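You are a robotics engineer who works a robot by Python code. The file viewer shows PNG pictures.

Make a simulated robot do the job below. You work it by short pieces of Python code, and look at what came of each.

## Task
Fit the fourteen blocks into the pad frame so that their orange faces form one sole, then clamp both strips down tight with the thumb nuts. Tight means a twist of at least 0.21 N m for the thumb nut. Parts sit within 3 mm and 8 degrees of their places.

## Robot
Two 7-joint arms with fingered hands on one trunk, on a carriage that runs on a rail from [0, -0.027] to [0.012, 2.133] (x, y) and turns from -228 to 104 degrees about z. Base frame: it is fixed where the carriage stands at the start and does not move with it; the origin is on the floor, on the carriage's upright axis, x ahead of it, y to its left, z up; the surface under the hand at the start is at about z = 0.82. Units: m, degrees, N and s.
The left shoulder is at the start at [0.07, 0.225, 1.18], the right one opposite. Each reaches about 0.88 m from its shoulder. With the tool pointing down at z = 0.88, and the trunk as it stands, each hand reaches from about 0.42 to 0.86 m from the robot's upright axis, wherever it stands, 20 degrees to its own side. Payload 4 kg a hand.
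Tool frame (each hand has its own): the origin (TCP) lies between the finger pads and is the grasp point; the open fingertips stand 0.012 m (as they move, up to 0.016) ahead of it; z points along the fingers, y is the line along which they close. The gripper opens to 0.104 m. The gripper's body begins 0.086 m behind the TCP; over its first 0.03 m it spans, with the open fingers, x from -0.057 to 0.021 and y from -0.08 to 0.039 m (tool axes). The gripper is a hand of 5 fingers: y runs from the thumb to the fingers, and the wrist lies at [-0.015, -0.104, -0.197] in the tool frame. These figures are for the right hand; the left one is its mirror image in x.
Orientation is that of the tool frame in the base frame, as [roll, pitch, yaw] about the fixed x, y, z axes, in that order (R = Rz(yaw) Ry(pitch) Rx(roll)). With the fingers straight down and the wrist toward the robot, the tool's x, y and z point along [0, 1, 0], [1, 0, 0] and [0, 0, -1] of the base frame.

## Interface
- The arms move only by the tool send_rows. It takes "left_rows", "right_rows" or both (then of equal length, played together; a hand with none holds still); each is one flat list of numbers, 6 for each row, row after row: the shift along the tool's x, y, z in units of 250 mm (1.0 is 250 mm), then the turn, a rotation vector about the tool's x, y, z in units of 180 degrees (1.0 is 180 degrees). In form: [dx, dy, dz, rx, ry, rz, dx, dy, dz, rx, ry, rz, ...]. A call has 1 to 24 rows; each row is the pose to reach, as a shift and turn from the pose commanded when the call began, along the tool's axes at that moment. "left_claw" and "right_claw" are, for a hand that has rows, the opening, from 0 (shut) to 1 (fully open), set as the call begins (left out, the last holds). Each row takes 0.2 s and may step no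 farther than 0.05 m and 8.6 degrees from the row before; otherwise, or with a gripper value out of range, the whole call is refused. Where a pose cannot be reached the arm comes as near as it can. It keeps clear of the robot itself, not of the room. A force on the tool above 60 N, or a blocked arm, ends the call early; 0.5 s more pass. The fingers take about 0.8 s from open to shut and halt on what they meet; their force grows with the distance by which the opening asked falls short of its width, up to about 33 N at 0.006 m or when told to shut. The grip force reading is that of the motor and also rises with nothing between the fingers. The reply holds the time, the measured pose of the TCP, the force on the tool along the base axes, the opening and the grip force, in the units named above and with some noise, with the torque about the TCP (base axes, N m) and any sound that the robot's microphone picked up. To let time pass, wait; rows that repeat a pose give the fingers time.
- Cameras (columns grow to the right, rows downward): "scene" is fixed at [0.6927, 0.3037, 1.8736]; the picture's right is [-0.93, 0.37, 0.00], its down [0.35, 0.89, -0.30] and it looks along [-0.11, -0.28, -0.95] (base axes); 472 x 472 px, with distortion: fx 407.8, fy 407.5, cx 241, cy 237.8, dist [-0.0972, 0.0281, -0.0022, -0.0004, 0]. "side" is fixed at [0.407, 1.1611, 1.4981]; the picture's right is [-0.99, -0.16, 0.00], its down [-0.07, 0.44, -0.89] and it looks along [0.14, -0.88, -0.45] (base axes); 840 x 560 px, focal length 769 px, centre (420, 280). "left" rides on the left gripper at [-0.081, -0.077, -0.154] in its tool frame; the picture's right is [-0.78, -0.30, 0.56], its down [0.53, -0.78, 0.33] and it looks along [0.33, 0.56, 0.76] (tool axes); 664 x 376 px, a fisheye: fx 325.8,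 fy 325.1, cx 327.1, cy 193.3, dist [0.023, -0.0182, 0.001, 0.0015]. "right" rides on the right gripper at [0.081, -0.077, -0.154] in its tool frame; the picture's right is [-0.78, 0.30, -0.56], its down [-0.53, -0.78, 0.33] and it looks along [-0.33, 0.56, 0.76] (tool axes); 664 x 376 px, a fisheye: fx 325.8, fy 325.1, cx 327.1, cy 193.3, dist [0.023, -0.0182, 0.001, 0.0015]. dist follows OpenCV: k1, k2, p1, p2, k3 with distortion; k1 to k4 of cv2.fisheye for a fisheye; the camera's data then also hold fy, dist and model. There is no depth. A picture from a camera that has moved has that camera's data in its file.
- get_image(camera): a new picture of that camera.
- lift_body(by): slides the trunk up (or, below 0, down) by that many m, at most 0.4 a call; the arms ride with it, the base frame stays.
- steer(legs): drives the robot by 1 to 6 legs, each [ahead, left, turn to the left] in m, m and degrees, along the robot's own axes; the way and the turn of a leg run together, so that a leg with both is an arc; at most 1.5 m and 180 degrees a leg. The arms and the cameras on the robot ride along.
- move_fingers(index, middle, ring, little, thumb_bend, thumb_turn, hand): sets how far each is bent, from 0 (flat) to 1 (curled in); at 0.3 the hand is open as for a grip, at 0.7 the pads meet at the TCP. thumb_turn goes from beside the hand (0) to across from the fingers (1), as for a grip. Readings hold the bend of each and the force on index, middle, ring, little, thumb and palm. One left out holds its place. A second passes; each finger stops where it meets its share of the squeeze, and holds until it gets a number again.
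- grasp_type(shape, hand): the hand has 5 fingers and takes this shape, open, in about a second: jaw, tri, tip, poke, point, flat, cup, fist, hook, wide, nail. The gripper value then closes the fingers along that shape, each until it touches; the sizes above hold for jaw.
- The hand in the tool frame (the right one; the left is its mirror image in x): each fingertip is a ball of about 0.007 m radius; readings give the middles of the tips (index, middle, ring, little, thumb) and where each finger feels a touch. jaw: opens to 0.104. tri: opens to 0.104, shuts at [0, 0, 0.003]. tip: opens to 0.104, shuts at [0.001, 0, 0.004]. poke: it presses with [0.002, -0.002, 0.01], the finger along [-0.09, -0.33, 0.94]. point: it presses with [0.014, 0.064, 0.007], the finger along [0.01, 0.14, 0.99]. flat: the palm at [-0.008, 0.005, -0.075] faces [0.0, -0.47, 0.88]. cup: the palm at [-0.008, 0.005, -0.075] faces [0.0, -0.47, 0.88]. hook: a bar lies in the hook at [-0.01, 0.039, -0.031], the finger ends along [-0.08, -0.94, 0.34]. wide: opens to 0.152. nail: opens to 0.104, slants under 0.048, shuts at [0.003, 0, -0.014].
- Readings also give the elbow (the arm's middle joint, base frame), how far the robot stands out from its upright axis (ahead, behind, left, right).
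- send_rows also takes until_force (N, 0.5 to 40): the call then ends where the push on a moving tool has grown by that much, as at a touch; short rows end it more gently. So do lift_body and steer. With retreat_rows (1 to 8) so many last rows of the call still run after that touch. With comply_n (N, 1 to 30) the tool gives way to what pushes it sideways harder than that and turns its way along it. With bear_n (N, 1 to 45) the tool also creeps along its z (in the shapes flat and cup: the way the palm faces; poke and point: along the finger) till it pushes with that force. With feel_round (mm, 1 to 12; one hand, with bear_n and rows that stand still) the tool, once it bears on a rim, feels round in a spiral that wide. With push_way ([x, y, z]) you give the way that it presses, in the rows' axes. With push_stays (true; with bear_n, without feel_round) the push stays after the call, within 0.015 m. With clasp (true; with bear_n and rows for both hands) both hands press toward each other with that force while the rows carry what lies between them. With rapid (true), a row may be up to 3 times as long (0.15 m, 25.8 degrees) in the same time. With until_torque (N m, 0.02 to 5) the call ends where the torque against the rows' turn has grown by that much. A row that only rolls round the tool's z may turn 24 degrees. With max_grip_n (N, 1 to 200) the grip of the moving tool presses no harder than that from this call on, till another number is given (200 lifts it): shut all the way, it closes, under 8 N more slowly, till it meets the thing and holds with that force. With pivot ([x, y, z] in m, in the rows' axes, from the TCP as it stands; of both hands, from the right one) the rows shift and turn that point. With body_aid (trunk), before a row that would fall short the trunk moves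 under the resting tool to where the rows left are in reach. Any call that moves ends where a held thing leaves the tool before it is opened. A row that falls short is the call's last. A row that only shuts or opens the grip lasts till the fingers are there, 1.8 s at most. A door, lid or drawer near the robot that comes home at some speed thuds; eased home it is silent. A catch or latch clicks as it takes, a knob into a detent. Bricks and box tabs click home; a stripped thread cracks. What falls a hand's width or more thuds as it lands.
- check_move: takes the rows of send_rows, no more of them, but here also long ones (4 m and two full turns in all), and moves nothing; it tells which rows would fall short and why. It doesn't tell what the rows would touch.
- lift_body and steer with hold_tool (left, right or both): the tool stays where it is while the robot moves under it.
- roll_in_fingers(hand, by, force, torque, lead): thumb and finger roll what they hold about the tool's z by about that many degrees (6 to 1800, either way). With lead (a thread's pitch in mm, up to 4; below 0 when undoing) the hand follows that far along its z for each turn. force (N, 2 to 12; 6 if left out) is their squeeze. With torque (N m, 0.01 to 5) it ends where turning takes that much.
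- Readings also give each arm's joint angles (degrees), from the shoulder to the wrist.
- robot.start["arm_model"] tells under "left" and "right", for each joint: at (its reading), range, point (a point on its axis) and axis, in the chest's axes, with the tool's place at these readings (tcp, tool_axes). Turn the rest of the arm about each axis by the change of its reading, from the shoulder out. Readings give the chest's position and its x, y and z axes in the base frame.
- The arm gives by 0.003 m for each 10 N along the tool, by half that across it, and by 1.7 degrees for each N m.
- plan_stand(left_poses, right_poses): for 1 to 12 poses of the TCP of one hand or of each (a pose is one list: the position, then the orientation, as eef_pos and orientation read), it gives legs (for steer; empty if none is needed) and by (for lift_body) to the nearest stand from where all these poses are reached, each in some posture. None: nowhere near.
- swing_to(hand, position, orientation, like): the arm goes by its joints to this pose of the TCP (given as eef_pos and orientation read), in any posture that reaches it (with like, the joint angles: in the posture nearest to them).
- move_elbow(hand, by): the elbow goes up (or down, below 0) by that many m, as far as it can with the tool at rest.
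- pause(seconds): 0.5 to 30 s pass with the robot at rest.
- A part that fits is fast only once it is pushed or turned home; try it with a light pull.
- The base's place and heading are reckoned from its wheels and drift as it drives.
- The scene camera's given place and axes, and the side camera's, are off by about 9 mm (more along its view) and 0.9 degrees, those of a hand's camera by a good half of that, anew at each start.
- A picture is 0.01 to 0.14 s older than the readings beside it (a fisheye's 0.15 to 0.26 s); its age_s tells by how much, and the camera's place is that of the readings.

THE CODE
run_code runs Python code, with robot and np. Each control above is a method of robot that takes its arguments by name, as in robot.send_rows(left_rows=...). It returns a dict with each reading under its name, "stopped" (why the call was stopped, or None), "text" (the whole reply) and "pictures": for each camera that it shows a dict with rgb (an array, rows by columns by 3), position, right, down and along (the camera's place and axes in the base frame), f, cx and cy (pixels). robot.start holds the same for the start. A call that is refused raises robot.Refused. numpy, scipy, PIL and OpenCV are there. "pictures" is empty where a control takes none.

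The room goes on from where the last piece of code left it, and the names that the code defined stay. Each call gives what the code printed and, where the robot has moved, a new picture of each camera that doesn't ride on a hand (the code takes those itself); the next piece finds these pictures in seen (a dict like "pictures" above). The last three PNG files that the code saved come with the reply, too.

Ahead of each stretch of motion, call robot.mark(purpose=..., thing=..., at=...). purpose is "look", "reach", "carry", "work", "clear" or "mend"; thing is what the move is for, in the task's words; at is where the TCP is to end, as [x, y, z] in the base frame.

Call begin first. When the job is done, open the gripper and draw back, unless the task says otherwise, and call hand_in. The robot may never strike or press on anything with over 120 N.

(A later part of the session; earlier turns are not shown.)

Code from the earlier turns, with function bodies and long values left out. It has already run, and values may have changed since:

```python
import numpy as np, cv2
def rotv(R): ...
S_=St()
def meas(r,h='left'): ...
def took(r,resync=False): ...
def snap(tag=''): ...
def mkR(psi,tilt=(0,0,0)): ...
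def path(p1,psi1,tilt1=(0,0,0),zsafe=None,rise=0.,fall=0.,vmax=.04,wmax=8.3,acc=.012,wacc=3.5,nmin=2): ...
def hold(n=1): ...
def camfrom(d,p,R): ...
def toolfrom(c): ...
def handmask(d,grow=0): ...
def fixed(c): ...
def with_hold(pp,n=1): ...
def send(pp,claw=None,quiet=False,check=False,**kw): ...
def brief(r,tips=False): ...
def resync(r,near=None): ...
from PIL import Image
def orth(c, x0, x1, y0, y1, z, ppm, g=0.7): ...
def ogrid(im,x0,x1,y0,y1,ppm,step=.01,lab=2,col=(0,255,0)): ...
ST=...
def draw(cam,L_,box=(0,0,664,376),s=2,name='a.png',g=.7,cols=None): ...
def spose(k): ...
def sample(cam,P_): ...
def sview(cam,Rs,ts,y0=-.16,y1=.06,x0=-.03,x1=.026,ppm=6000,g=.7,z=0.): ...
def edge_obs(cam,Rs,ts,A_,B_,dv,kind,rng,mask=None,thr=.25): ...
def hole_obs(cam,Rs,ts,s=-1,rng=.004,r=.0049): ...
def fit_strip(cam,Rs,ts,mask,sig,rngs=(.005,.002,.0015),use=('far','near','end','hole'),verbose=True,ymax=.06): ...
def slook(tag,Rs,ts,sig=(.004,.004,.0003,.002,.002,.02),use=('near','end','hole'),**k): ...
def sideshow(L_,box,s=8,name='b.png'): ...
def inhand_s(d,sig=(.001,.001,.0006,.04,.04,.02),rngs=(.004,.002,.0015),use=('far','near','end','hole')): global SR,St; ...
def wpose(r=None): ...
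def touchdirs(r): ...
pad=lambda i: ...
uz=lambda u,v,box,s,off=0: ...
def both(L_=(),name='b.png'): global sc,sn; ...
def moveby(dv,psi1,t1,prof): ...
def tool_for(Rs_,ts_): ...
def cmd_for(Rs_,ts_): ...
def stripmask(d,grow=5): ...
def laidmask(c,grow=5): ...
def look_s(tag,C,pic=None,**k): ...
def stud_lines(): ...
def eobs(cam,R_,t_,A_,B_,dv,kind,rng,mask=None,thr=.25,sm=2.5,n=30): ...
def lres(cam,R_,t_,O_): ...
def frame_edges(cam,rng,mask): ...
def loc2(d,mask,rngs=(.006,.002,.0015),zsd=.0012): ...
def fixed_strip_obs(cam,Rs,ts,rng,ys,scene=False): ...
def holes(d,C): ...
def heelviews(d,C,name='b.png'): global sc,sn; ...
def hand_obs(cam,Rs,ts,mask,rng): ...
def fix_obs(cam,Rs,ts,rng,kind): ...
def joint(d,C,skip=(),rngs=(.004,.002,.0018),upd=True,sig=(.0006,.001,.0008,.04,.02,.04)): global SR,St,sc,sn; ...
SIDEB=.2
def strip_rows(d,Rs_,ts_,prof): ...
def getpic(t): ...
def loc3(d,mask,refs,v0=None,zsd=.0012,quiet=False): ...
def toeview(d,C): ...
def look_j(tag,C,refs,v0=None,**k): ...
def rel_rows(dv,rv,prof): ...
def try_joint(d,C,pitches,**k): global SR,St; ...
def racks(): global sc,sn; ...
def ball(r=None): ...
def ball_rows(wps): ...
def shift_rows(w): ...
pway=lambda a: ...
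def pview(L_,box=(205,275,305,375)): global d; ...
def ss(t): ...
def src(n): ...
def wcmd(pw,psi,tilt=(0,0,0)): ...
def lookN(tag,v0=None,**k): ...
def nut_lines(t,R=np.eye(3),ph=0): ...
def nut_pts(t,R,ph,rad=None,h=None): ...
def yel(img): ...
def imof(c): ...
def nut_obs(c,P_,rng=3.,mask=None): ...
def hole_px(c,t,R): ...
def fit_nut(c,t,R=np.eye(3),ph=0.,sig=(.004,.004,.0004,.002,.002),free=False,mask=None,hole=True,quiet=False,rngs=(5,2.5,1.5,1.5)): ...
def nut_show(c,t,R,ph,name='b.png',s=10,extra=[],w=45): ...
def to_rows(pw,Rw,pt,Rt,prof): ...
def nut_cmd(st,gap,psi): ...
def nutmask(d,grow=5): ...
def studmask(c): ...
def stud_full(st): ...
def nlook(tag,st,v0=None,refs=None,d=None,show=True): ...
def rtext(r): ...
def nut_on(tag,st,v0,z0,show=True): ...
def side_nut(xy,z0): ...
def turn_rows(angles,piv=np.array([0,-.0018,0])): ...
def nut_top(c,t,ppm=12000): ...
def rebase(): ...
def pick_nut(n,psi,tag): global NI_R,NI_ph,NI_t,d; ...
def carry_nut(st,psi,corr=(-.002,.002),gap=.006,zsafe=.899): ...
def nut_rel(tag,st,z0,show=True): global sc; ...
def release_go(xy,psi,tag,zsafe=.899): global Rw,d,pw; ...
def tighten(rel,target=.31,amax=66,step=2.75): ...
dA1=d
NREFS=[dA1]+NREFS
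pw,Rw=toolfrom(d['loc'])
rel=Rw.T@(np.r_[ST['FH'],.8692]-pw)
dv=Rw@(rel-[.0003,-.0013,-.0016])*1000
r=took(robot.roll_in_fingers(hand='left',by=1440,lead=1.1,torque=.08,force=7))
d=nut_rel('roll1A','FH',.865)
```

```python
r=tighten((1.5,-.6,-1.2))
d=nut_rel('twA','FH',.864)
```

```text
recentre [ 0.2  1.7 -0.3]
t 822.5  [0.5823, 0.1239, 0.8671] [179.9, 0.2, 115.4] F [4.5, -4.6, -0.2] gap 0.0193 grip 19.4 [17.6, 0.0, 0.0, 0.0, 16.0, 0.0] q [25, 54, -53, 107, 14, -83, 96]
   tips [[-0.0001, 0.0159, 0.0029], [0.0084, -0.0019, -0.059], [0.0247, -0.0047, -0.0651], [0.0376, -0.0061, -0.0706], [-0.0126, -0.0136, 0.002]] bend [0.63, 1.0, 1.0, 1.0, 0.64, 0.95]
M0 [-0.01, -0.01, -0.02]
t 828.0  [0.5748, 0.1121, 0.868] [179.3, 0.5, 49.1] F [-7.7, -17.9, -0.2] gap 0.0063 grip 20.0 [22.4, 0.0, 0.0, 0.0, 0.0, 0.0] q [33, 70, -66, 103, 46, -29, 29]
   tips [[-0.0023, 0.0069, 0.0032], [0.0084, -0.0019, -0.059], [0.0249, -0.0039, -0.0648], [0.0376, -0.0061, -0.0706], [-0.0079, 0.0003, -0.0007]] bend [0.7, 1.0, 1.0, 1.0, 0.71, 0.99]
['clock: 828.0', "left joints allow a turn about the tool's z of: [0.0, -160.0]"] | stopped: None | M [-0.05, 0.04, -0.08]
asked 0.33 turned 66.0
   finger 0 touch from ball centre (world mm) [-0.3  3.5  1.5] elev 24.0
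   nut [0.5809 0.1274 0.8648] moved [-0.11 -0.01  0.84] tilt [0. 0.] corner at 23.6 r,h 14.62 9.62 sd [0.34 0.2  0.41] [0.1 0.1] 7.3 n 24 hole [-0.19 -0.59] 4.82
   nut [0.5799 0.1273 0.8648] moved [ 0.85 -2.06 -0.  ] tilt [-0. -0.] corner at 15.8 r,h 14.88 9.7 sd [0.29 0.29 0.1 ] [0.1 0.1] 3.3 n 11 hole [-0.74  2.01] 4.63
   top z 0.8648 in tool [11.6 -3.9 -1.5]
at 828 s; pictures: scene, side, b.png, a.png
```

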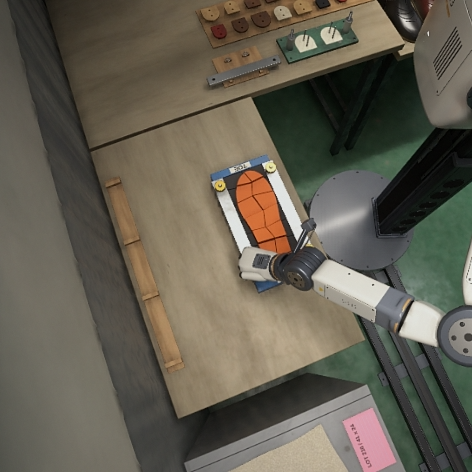

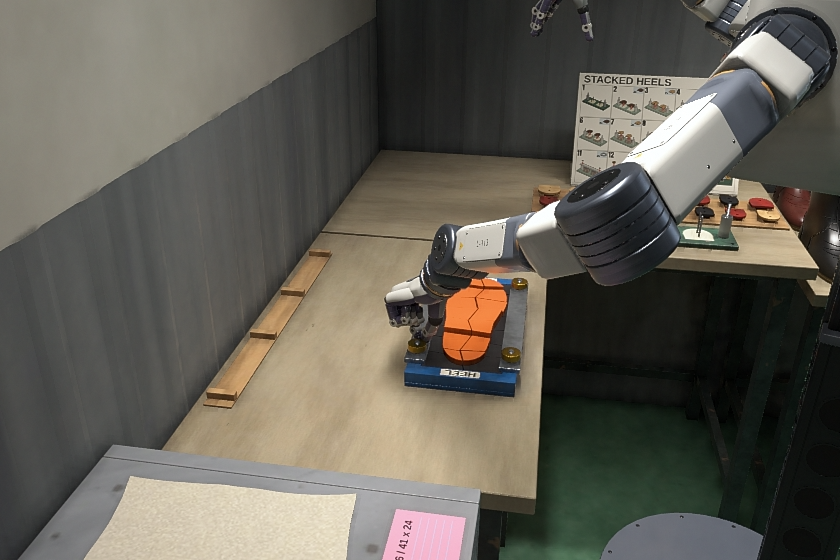

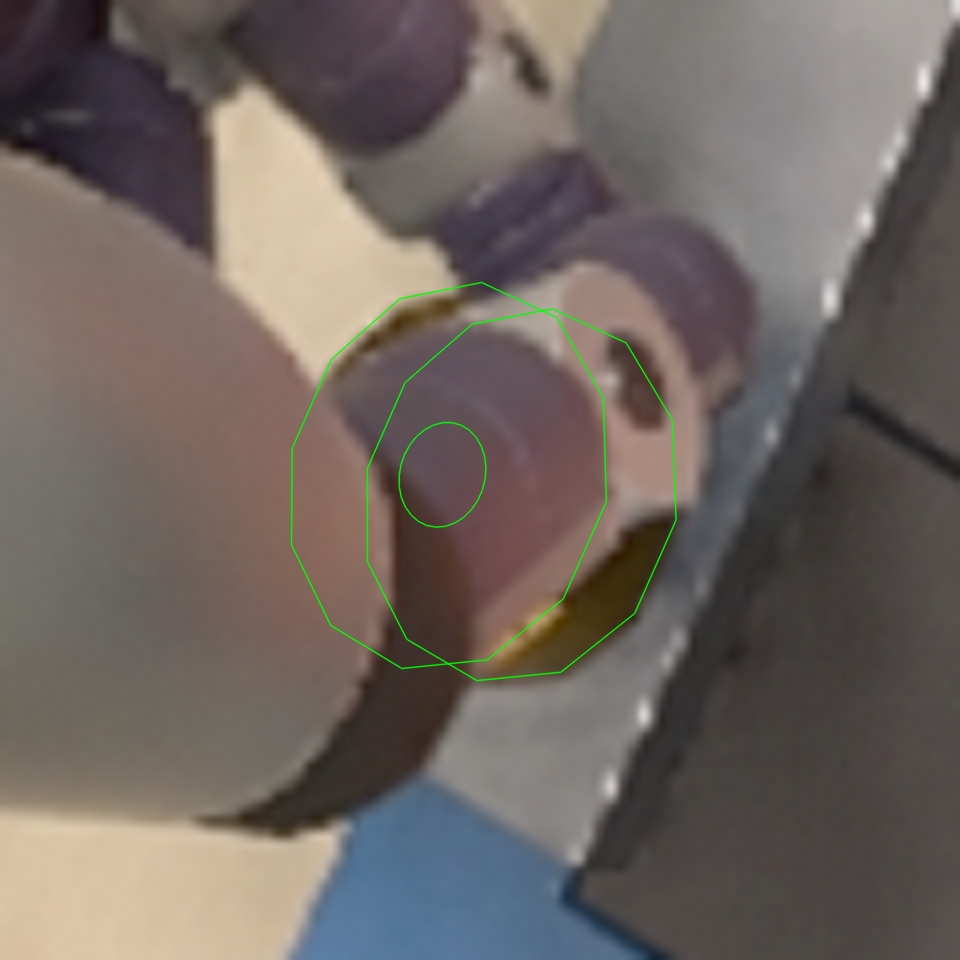

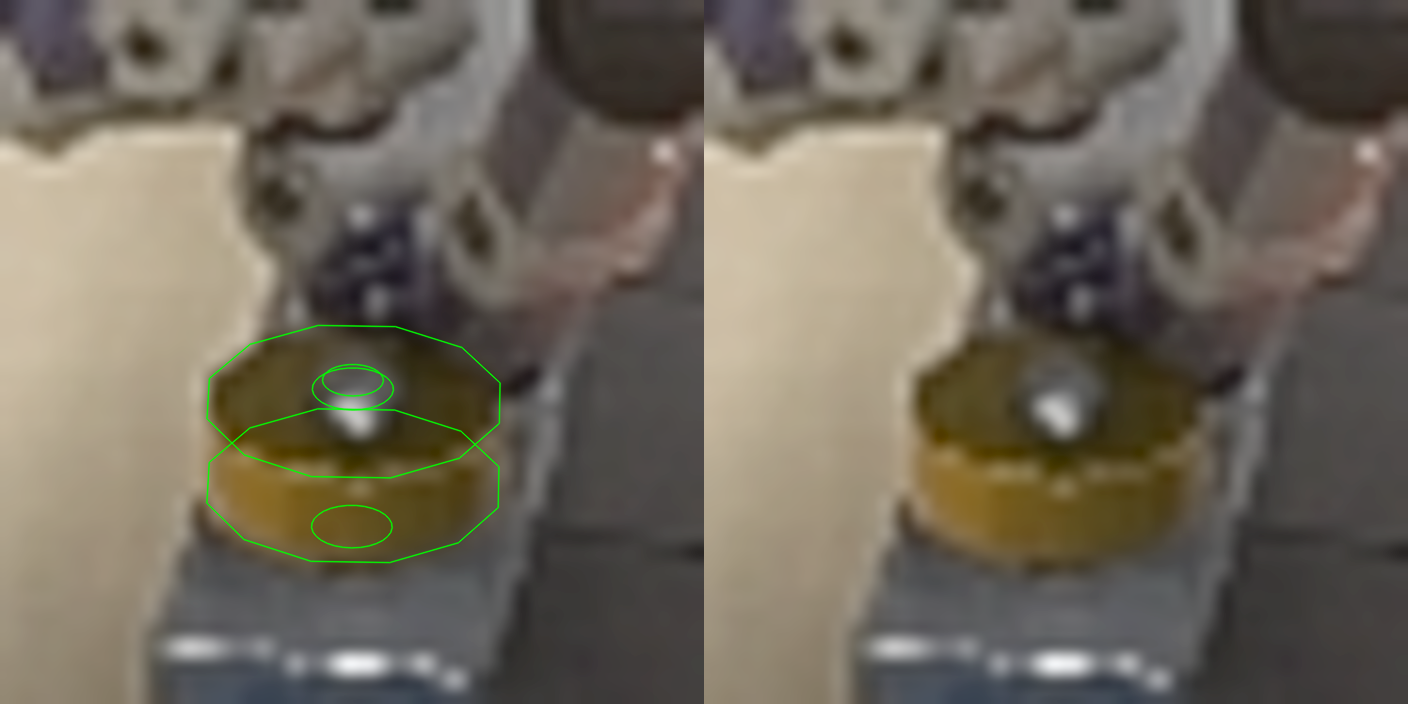

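```python
pm,Rm=meas(S_.r); print((pm-S_.p)*1000,np.degrees(rotv(Rm@S_.R.T)))
pw,Rw=wpose(); away=(pm-S_.p)*1000+Rw@np.array([-2.,0,0]); away[2]=0; print(away)
robot.mark(purpose='mend',thing='thumb nut',at=[.575,.112,.886])
r=send(shift_rows([away*.7,away+[0,0,.5],away+[0,0,4],away+[0,0,11],away+[0,0,17],away+[0,0,19]]),claw=44/104,max_grip_n=8,quiet=True); brief(r,True); rtext(r)
d=nut_rel('mendA','FH',.864)
```

```text
[ -5.1099 -10.8508   1.4635] [-0.9978  0.0668 -0.3989]
[ -6.4198 -12.362    0.    ]
t 829.6  [0.5734, 0.1118, 0.887] [179.6, -0.1, 49.6] F [-0.1, -0.4, 0.0] gap 0.0445 grip 0.0 [0.1, 0.0, 0.0, 0.1, 0.0, 0.0] q [33, 71, -65, 107, 45, -33, 31]
   tips [[-0.0003, 0.0284, 0.0041], [0.0079, -0.0039, -0.047], [0.0251, -0.0074, -0.0552], [0.0364, -0.0083, -0.0621], [0.0005, -0.0298, 0.0025]] bend [0.52, 0.93, 0.95, 0.96, 0.52, 1.0]
['clock: 829.6', "left joints allow a turn about the tool's z of: [10.0, -150.0]"] | stopped: None | M [-0.03, 0.01, -0.02]
   nut [0.5811 0.1274 0.8644] moved [ 0.11 -0.    0.36] tilt [ 0. -0.] corner at 26.9 r,h 14.62 9.63 sd [0.31 0.2  0.39] [0.1 0.1] 5.9 n 26 hole [-0.42 -0.78] 4.76
   nut [0.5815 0.1295 0.8644] moved [ 2.47  0.1  -0.  ] tilt [0. 0.] corner at 15.4 r,h 14.76 9.65 sd [0.15 0.19 0.1 ] [0.1 0.1] 2.8 n 29 hole [-1.39 -0.08] 3.63
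   top z 0.8644 in tool [15.4 -3.3 18.1]
at 830 s; pictures: scene, side, b.png, a.png
```

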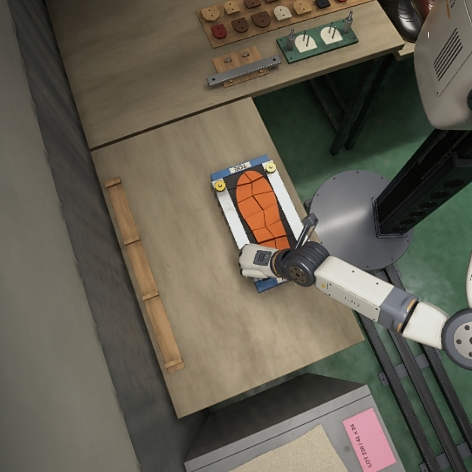

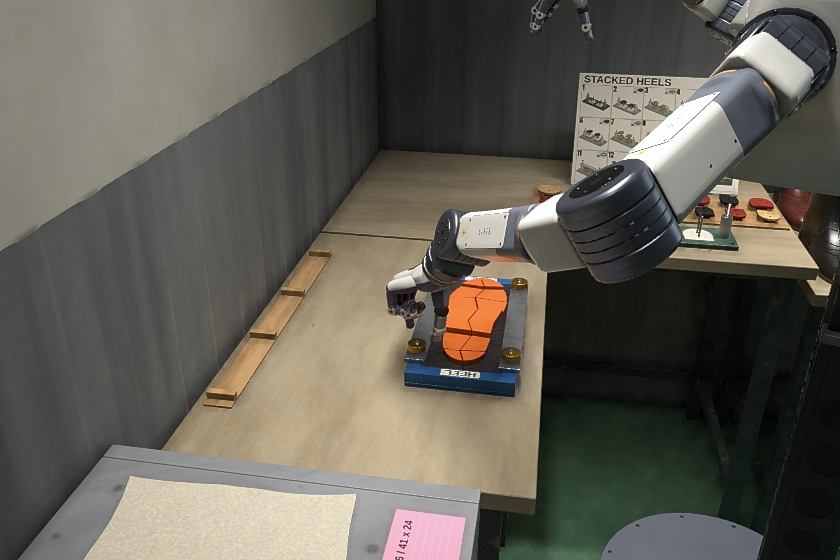

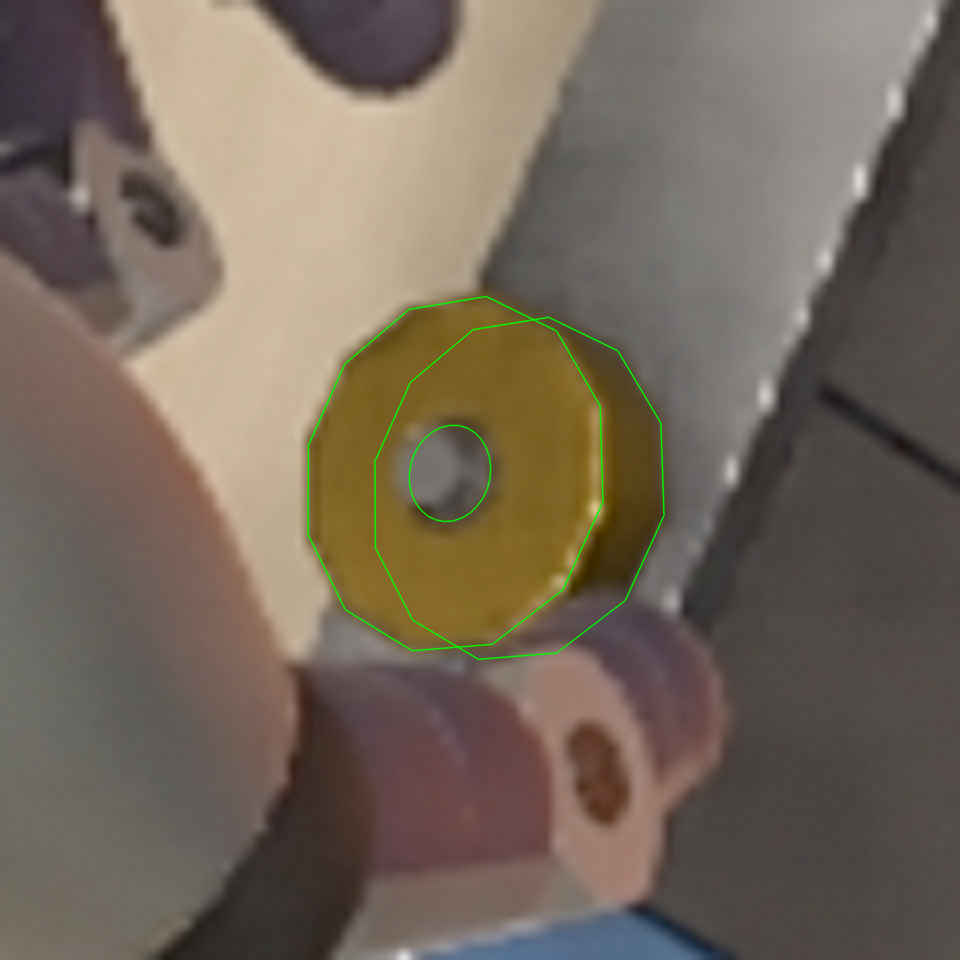

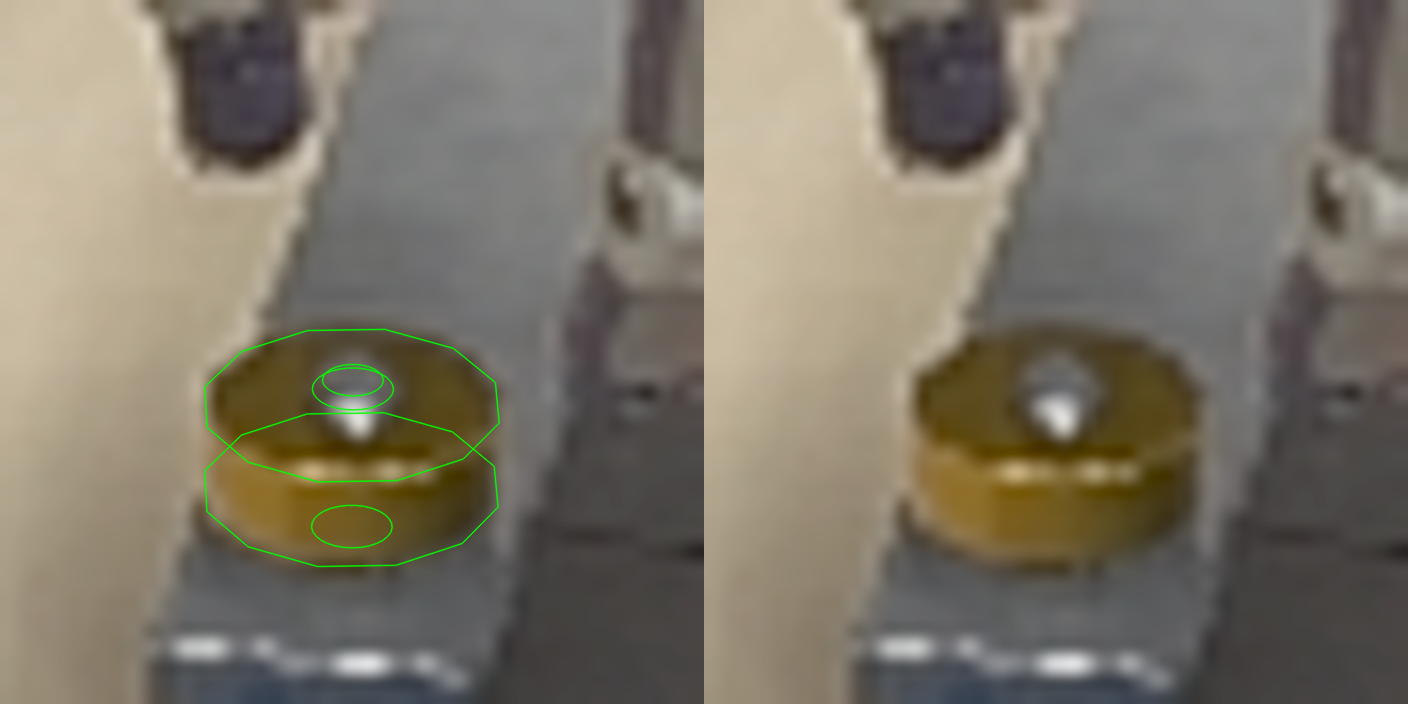

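```python
rebase(); pw,Rw=wpose(); n=d['nut']
Rt=mkR(30); pt=n[0]-Rt@np.array([-.0005,-.0013,-.0015])
robot.mark(purpose='mend',thing='thumb nut',at=[.582,.125,.867])
prof=[(.05,0),(.14,0),(.25,0),(.36,0),(.47,0),(.58,0),(.69,.03),(.8,.1),(.9,.25),(.97,.5),(1,.78),(1,.95),(1,1),(1,1),(1,1)]
r=send(to_rows(pw,Rw,pt,Rt,prof),quiet=True,check=True); brief(r,True); rtext(r)
d=nut_rel('mend2A','FH',.864)
m=handmask(d,2)&nutmask(d,8)&laidmask(d['c0'],4)&studmask(d['c0']); loc3(d,m,NREFS,dA1['v']); pw2,Rw2=toolfrom(d['loc']); print('stud in tool',(Rw2.T@(np.r_[ST['FH'],.8642]-pw2)*1000).round(1))
```

```text
rebase [-0.1  1.2  1.5] [-0.35 -0.1   0.1 ]
   move [  8.5  14.9 -19.6] [-0.07  0.43 70.42]
t 832.7  [0.5829, 0.1256, 0.8671] [-179.9, 0.2, 120.3] F [-0.1, -0.1, -0.1] gap 0.0445 grip 0.0 [0.0, 0.1, 0.0, 0.0, 0.0, 0.0] q [26, 53, -54, 106, 15, -86, 100]
   tips [[-0.0003, 0.0284, 0.0041], [0.0079, -0.0039, -0.047], [0.0251, -0.0074, -0.0552], [0.0364, -0.0083, -0.0621], [0.0005, -0.0298, 0.0025]] bend [0.52, 0.93, 0.95, 0.96, 0.52, 1.0]
['clock: 832.7', "left joints allow a turn about the tool's z of: [70.0, -90.0]"] | stopped: None | M [0.0, 0.0, -0.02]
   nut [0.5817 0.1274 0.8653] moved [0.72 0.   1.31] tilt [ 0. -0.] corner at 27.4 r,h 14.67 9.63 sd [0.39 0.2  0.63] [0.1 0.1] 6.6 n 17 hole [1.64 0.26] 4.15
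   nut [0.5797 0.1282 0.8653] moved [ 0.67 -1.23 -0.01] tilt [0. 0.] corner at 14.4 r,h 14.49 9.68 sd [0.11 0.14 0.1 ] [0.1 0.1] 2.4 n 36 hole [ 0.21 -1.5 ] 4.76
   top z 0.8653 in tool [ 0.7 -3.9 -2.7]
mend2A seen-meas [ 1.44 -0.45  0.76] [0.   0.01 0.13] sd [0.27 0.19 0.43] n 24 med 0.07
stud in tool [ 0.5 -4.1 -1.4]
at 833 s; pictures: scene, side, b.png, a.png
```

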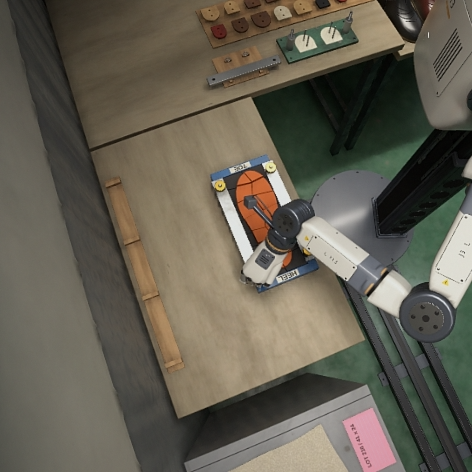

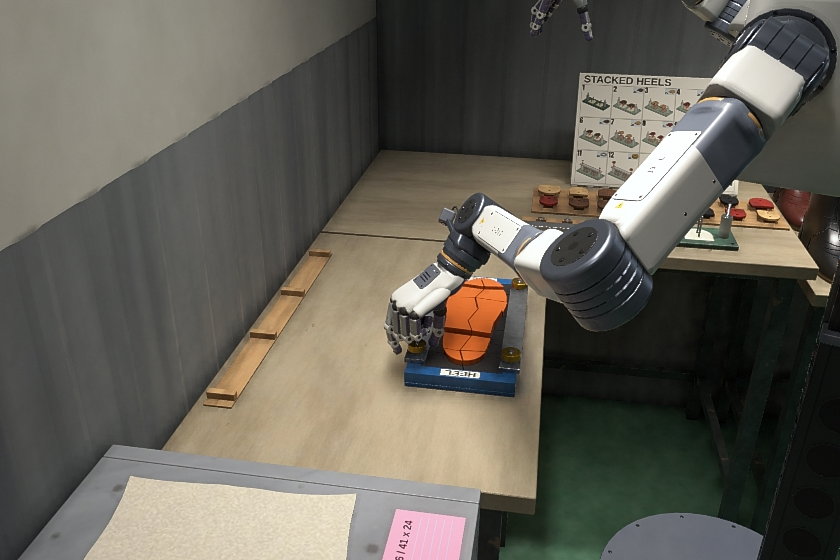

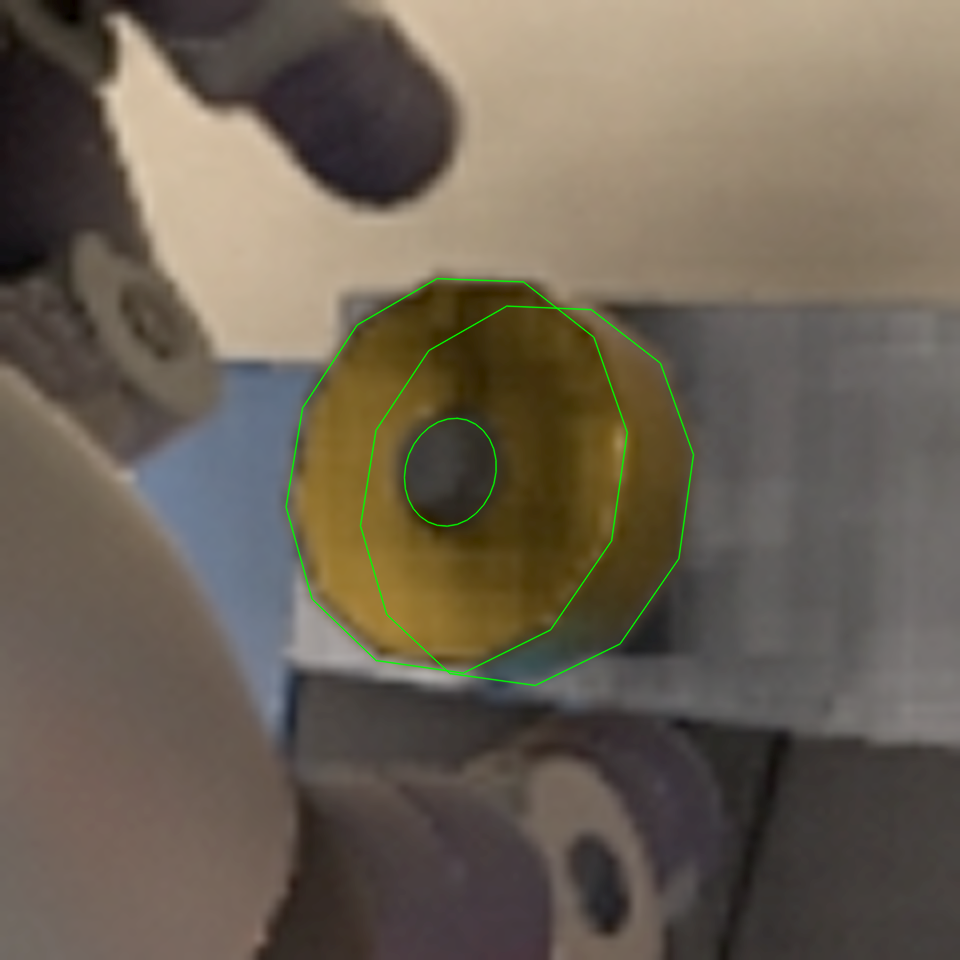

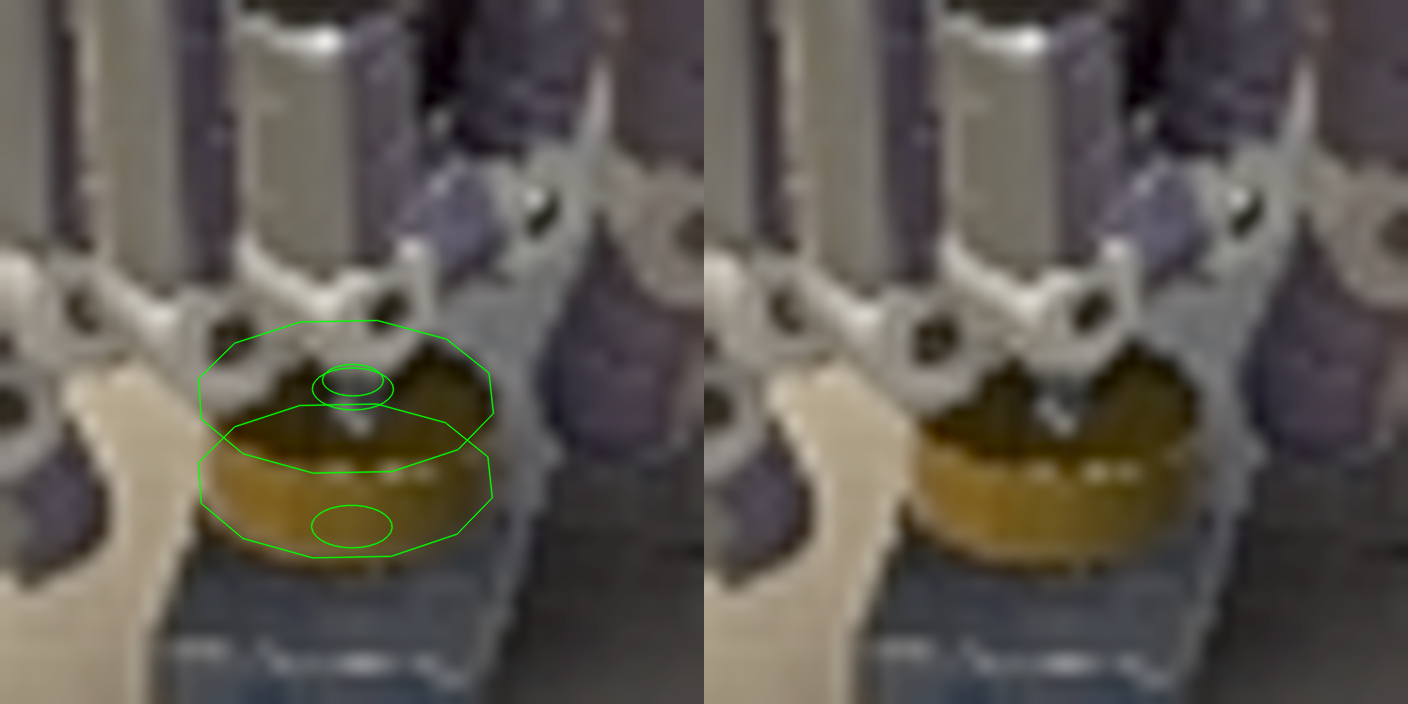

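```python
pw,Rw=wpose(); dv=Rw@np.array([1.4,-2.3,.2]); print(dv)
r=send(shift_rows([dv*.7,dv,dv]),claw=0,max_grip_n=7.5,quiet=True); brief(r,True); touchdirs(r); print(r['left_moment'],r['left_touch'])
d=nut_rel('mend3A','FH',.864)
```

```text
[-2.6921  0.0484 -0.2009]
t 833.8  [0.5803, 0.1264, 0.8684] [180.0, 0.2, 120.3] F [1.3, 0.1, -0.2] gap 0.023 grip 6.9 [2.5, 0.0, 0.0, 0.1, 0.9, 0.0] q [26, 53, -54, 107, 15, -86, 100]
   tips [[-0.0007, 0.0177, 0.0043], [0.0079, -0.0039, -0.047], [0.0251, -0.0074, -0.0552], [0.0364, -0.0083, -0.0621], [-0.0006, -0.0227, 0.0029]] bend [0.61, 0.93, 0.95, 0.96, 0.59, 1.0]
   finger 0 touch from ball centre (world mm) [-4.7 -3.7  0.4] elev 4.0
   finger 4 touch from ball centre (world mm) [ 5.3  5.  -0. ] elev -0.0
[0.0, -0.01, -0.01] [[-0.0015, 0.0118, 0.0039], None, None, None, [0.001, -0.0156, 0.0029]]
   nut [0.581  0.1274 0.8647] moved [-0.03 -0.    0.7 ] tilt [ 0. -0.] corner at 7.2 r,h 14.8 9.66 sd [0.61 0.2  0.63] [0.1 0.1] 24.8 n 9 hole [0.04 0.15] 4.11
   nut [0.5792 0.1293 0.8647] moved [ 0.16 -0.06 -0.  ] tilt [-0.  0.] corner at 14.7 r,h 14.73 9.69 sd [0.19 0.22 0.1 ] [0.1 0.1] 3.7 n 20 hole [ 0.32 -1.17] 4.5
   top z 0.8647 in tool [-0.  -1.9 -0.8]
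at 834 s; pictures: scene, side, b.png, a.png
```

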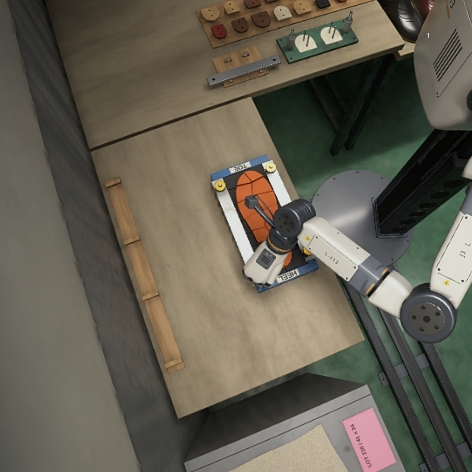

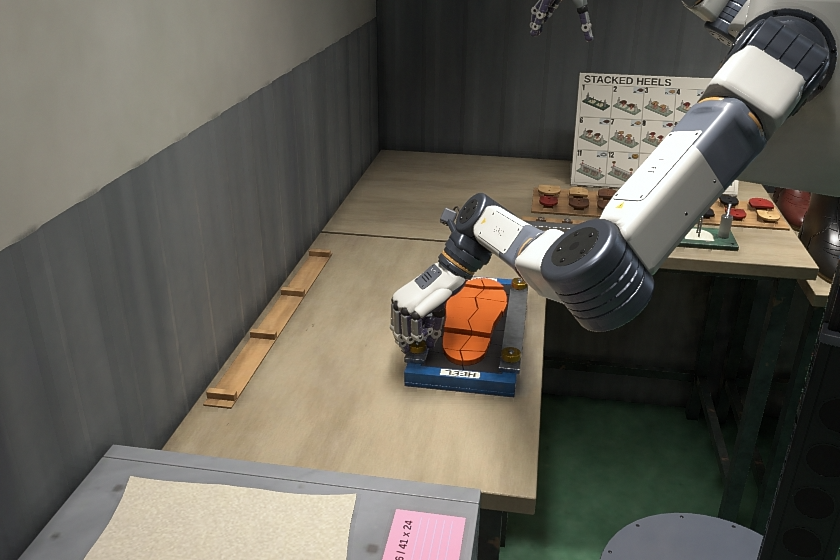

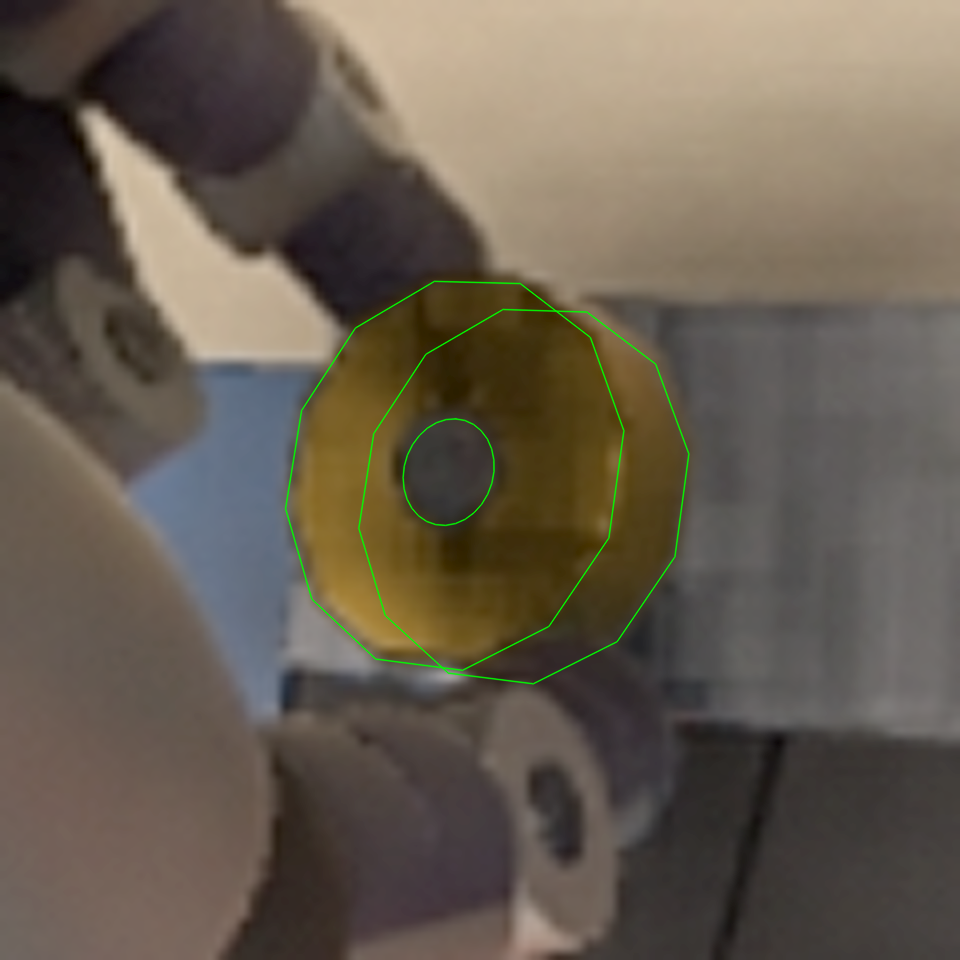

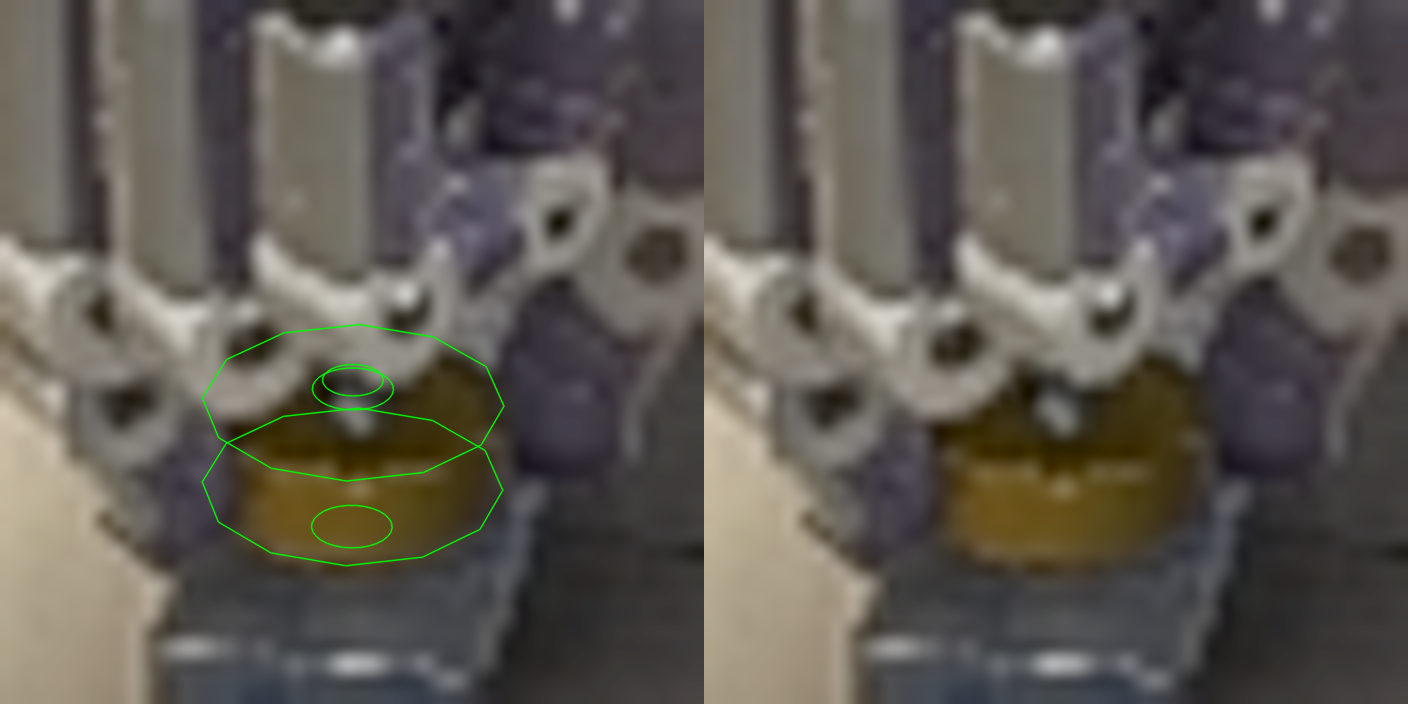

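```python
robot.mark(purpose='work',thing='thumb nut',at=[.5803,.126,.868])
r=send(hold(4),claw=0,max_grip_n=18,quiet=True); brief(r,True); M0=r['left_moment']; print(M0); touchdirs(r)
T_=np.array(r['left_fingertips'])
if abs(T_[0,0]+T_[4,0])<.0085 and abs(T_[4,0])<.0065 and np.linalg.norm(r['left_contact_force'])<5:
    tq=float(np.clip(.31-M0[2],.15,.38)); psi0=S_.psi
    r=send(turn_rows(np.arange(1,21)*2.75,np.array([0,-.0018,0])),until_torque=tq,quiet=True); brief(r,True); rtext(r); print('asked',tq,'turned',round(psi0-S_.psi,1)); touchdirs(r)
d=nut_rel('tw2A','FH',.864)
```

```text
t 835.1  [0.5806, 0.1267, 0.8679] [180.0, 0.0, 120.1] F [1.6, 2.7, -0.4] gap 0.0204 grip 17.7 [19.0, 0.0, 0.0, 0.0, 16.1, 0.0] q [26, 53, -54, 107, 15, -86, 100]
   tips [[-0.0001, 0.0163, 0.0048], [0.0078, -0.0041, -0.0577], [0.0244, -0.0063, -0.0639], [0.0371, -0.0067, -0.0692], [-0.0005, -0.0208, 0.0032]] bend [0.62, 1.0, 1.0, 1.0, 0.59, 1.0]
[0.02, 0.02, 0.02]
   finger 0 touch from ball centre (world mm) [-3.9 -2.6  0.9] elev 11.0
   finger 4 touch from ball centre (world mm) [3.8 2.9 0.3] elev 4.0
t 839.2 STOP stopped in row 11 (left hand): the torque grew by the amount asked; th [0.581, 0.1279, 0.8667] [179.7, -0.4, 94.5] F [1.8, 1.1, -0.4] gap 0.0214 grip 17.8 [20.6, 0.1, 0.0, 0.0, 18.4, 0.1] q [25, 62, -56, 109, 16, -65, 83]
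   tips [[-0.0004, 0.0162, 0.0042], [0.0074, -0.0025, -0.0589], [0.0257, -0.0042, -0.0643], [0.0377, -0.0056, -0.0702], [-0.0016, -0.0206, 0.0028]] bend [0.62, 1.0, 1.0, 1.0, 0.59, 1.0]
['clock: 839.2', "left joints allow a turn about the tool's z of: [50.0, -110.0]", 'stopped in row 11 (left hand): the torque grew by the amount asked; the commanded pose is now the measured one'] | stopped: stopped in row 11 (left hand): the torque grew by the amount asked; the commanded pose is now the measured one | M [-0.01, -0.01, 0.31]
asked 0.29 turned 25.5
   finger 0 touch from ball centre (world mm) [-3.5 -3.1  0.8] elev 9.0
   finger 4 touch from ball centre (world mm) [ 4.8  1.  -0.5] elev -5.0
   nut [0.581  0.1274 0.8637] moved [-0.05 -0.   -0.34] tilt [-0.  0.] corner at 0.7 r,h 14.78 9.67 sd [0.43 0.2  0.39] [0.1 0.1] 8.3 n 18 hole [-0.23 -1.28] 4.65
   nut [0.5803 0.1301 0.8637] moved [ 1.3   0.7  -0.01] tilt [-0.  0.] corner at 29.9 r,h 14.68 9.66 sd [0.19 0.12 0.1 ] [0.1 0.1] 2.4 n 26 hole [-0.42  0.8 ] 5.05
   top z 0.8637 in tool [-1.6 -1.3 -1.5]
at 839 s; pictures: scene, side, b.png, a.png
```

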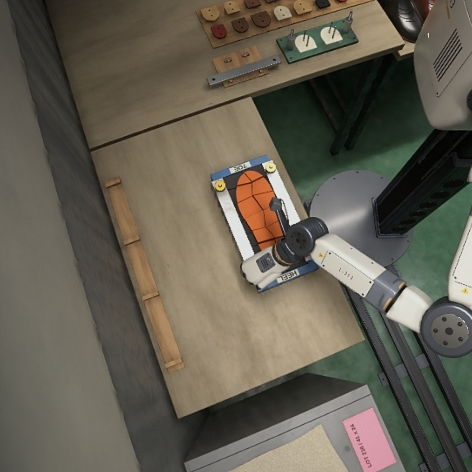

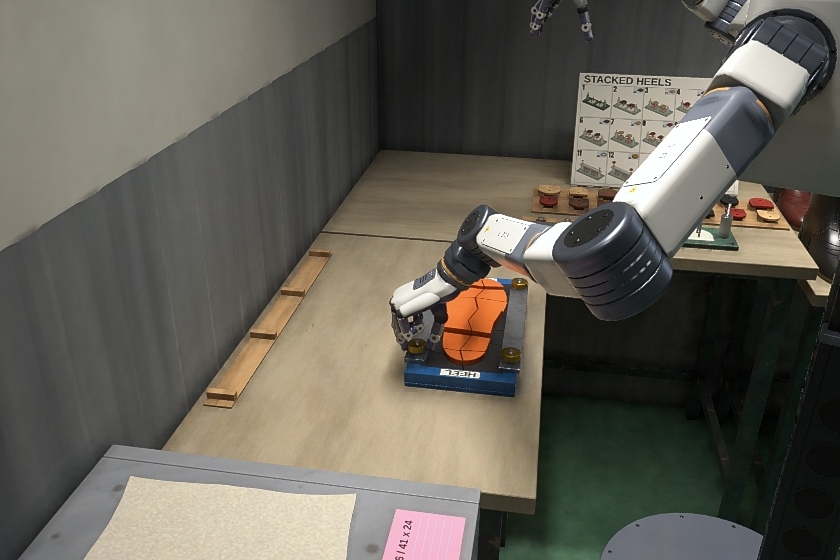

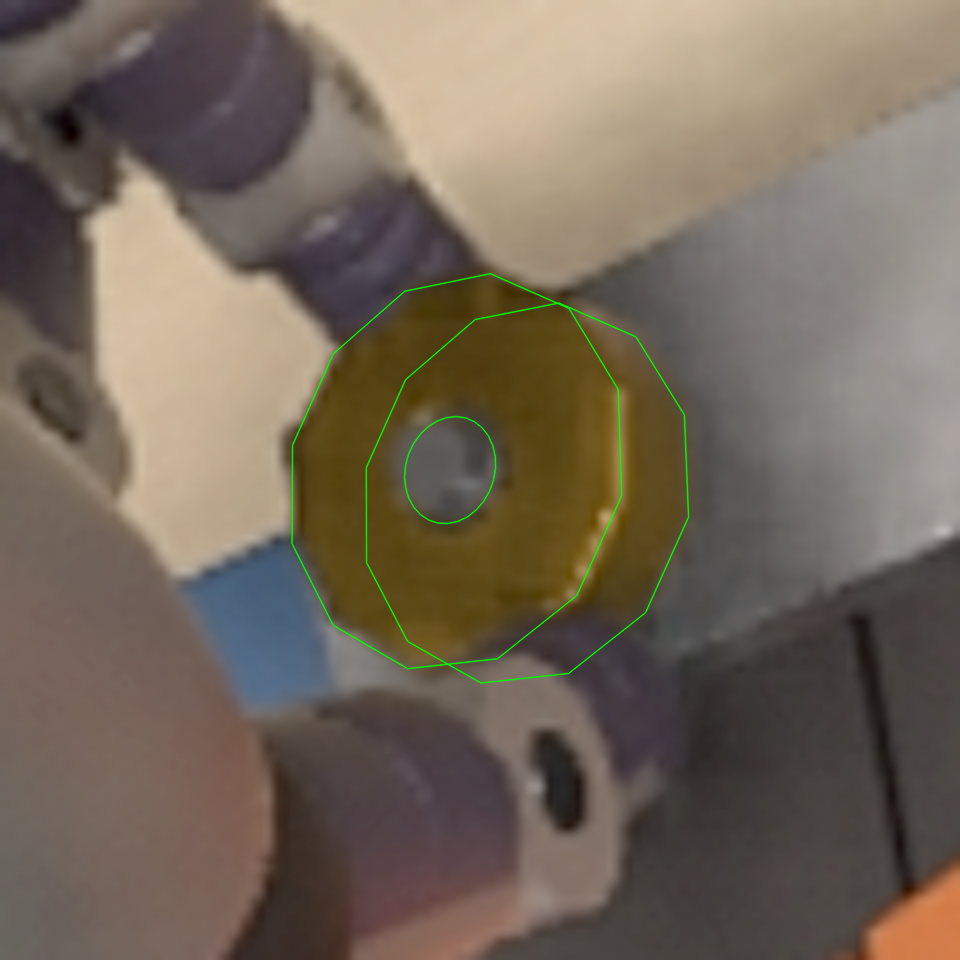

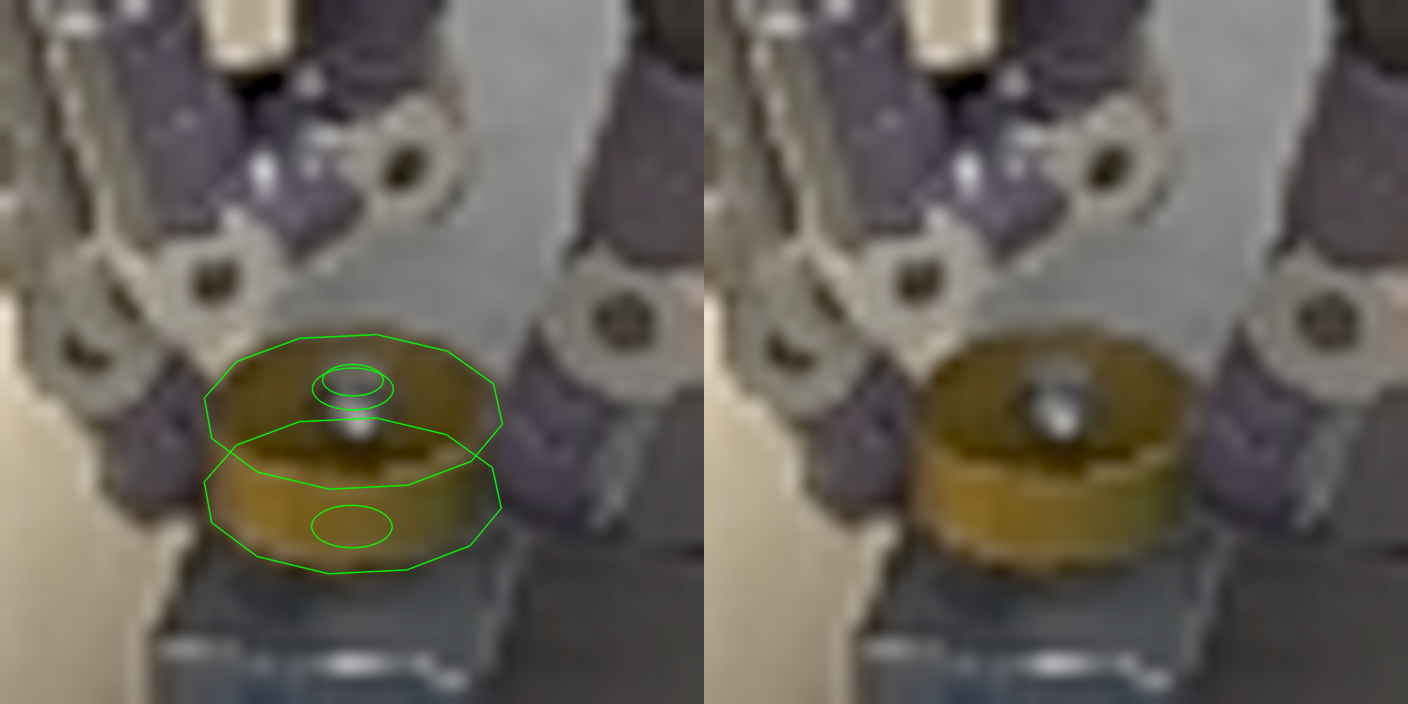

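```python
NUTON=['FT','NT','NH','FH']
robot.mark(purpose='clear',thing='thumb nut',at=[.56,.22,1.0])
r=send(shift_rows([(0,0,0),(0,0,0),(0,0,1.5),(0,0,7),(0,0,17)]),claw=44/104,max_grip_n=200,quiet=True); brief(r,True); rtext(r); rebase()
r=send(with_hold(path(np.array([.56,.22,1.0]),8,(0,0,0),rise=.03),3),claw=1.0,check=True,quiet=True); brief(r,True); rtext(r)
d=snap('final'); c=camfrom(d,*wpose())
_=draw(c,[],(0,0,664,376),2,'a.png')
sn=fixed('scene'); sc=fixed('side')
Image.fromarray(ogrid(orth(sn,.39,.63,-.19,.19,.857,3500),.39,.63,-.19,.19,3500)).save('b.png')
_=draw(sc,[],(390,255,550,405),7,'c.png')
sc.cx+=SIDEB
for k in ST: print(k,end=''); fit_nut(sc,np.r_[ST[k],.8642],sig=(.0007,.0002,.003,.002,.002),hole=False,rngs=(2,1.5,1,1))
```

```text
t 841.3  [0.58, 0.1278, 0.8843] [179.7, -0.2, 93.9] F [0.5, -0.4, -0.2] gap 0.0457 grip 0.1 [0.1, 0.0, 0.0, 0.0, 0.0, 0.0] q [26, 63, -56, 112, 18, -67, 82]
   tips [[0.0001, 0.0293, 0.0035], [0.01, -0.0042, -0.0464], [0.0247, -0.0072, -0.0564], [0.0362, -0.0079, -0.0621], [-0.0005, -0.0308, 0.0032]] bend [0.52, 0.93, 0.95, 0.96, 0.51, 1.0]
['clock: 841.3', "left joints allow a turn about the tool's z of: [50.0, -110.0]"] | stopped: None | M [0.0, 0.0, -0.01]
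rebase [-0.3 -0.5  1. ] [-0.2  -0.01 -0.6 ]
t 843.6  [0.5598, 0.2186, 1.0001] [-180.0, 0.1, 97.9] F [-0.1, 0.3, 0.3] gap 0.0913 grip 0.0 [0.1, 0.1, 0.1, 0.1, 0.0, 0.0] q [24, 90, -48, 126, 36, -62, 84]
   tips [[0.0002, 0.0576, 0.0015], [0.01, -0.0042, -0.0464], [0.0247, -0.0072, -0.0564], [0.0362, -0.0079, -0.0621], [-0.0003, -0.0596, 0.0015]] bend [0.31, 0.93, 0.95, 0.96, 0.34, 0.97]
['clock: 843.6', "left joints allow a turn about the tool's z of: [40.0, -100.0]"] | stopped: None | M [0.03, 0.01, 0.01]
FH   nut [0.5811 0.1274 0.8644] moved [ 0.1  -0.    0.24] tilt [0. 0.] corner at 26.8 r,h 14.61 9.61 sd [0.3  0.2  0.38] [0.1 0.1] 7.6 n 26 hole [-0.04 -0.54] 4.84
FT   nut [ 0.5809 -0.1229  0.8648] moved [-0.   -0.    0.62] tilt [ 0. -0.] corner at 25.1 r,h 14.69 9.62 sd [0.39 0.2  0.39] [0.1 0.1] 10.2 n 23 hole [-0.52 -0.16] 5.18
NT   nut [ 0.4326 -0.123   0.8646] moved [ 0.33 -0.    0.4 ] tilt [0. 0.] corner at 13.5 r,h 14.73 9.62 sd [0.41 0.2  0.42] [0.1 0.1] 9.1 n 21 hole [-0.66 -0.27] 4.94
NH   nut [0.433  0.1273 0.8644] moved [ 0.56 -0.    0.18] tilt [0. 0.] corner at 19.2 r,h 14.58 9.6 sd [0.28 0.2  0.34] [0.1 0.1] 7.0 n 27 hole [-0.5  -0.57] 4.95
at 845 s; pictures: scene, side, a.png, b.png, c.png
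```

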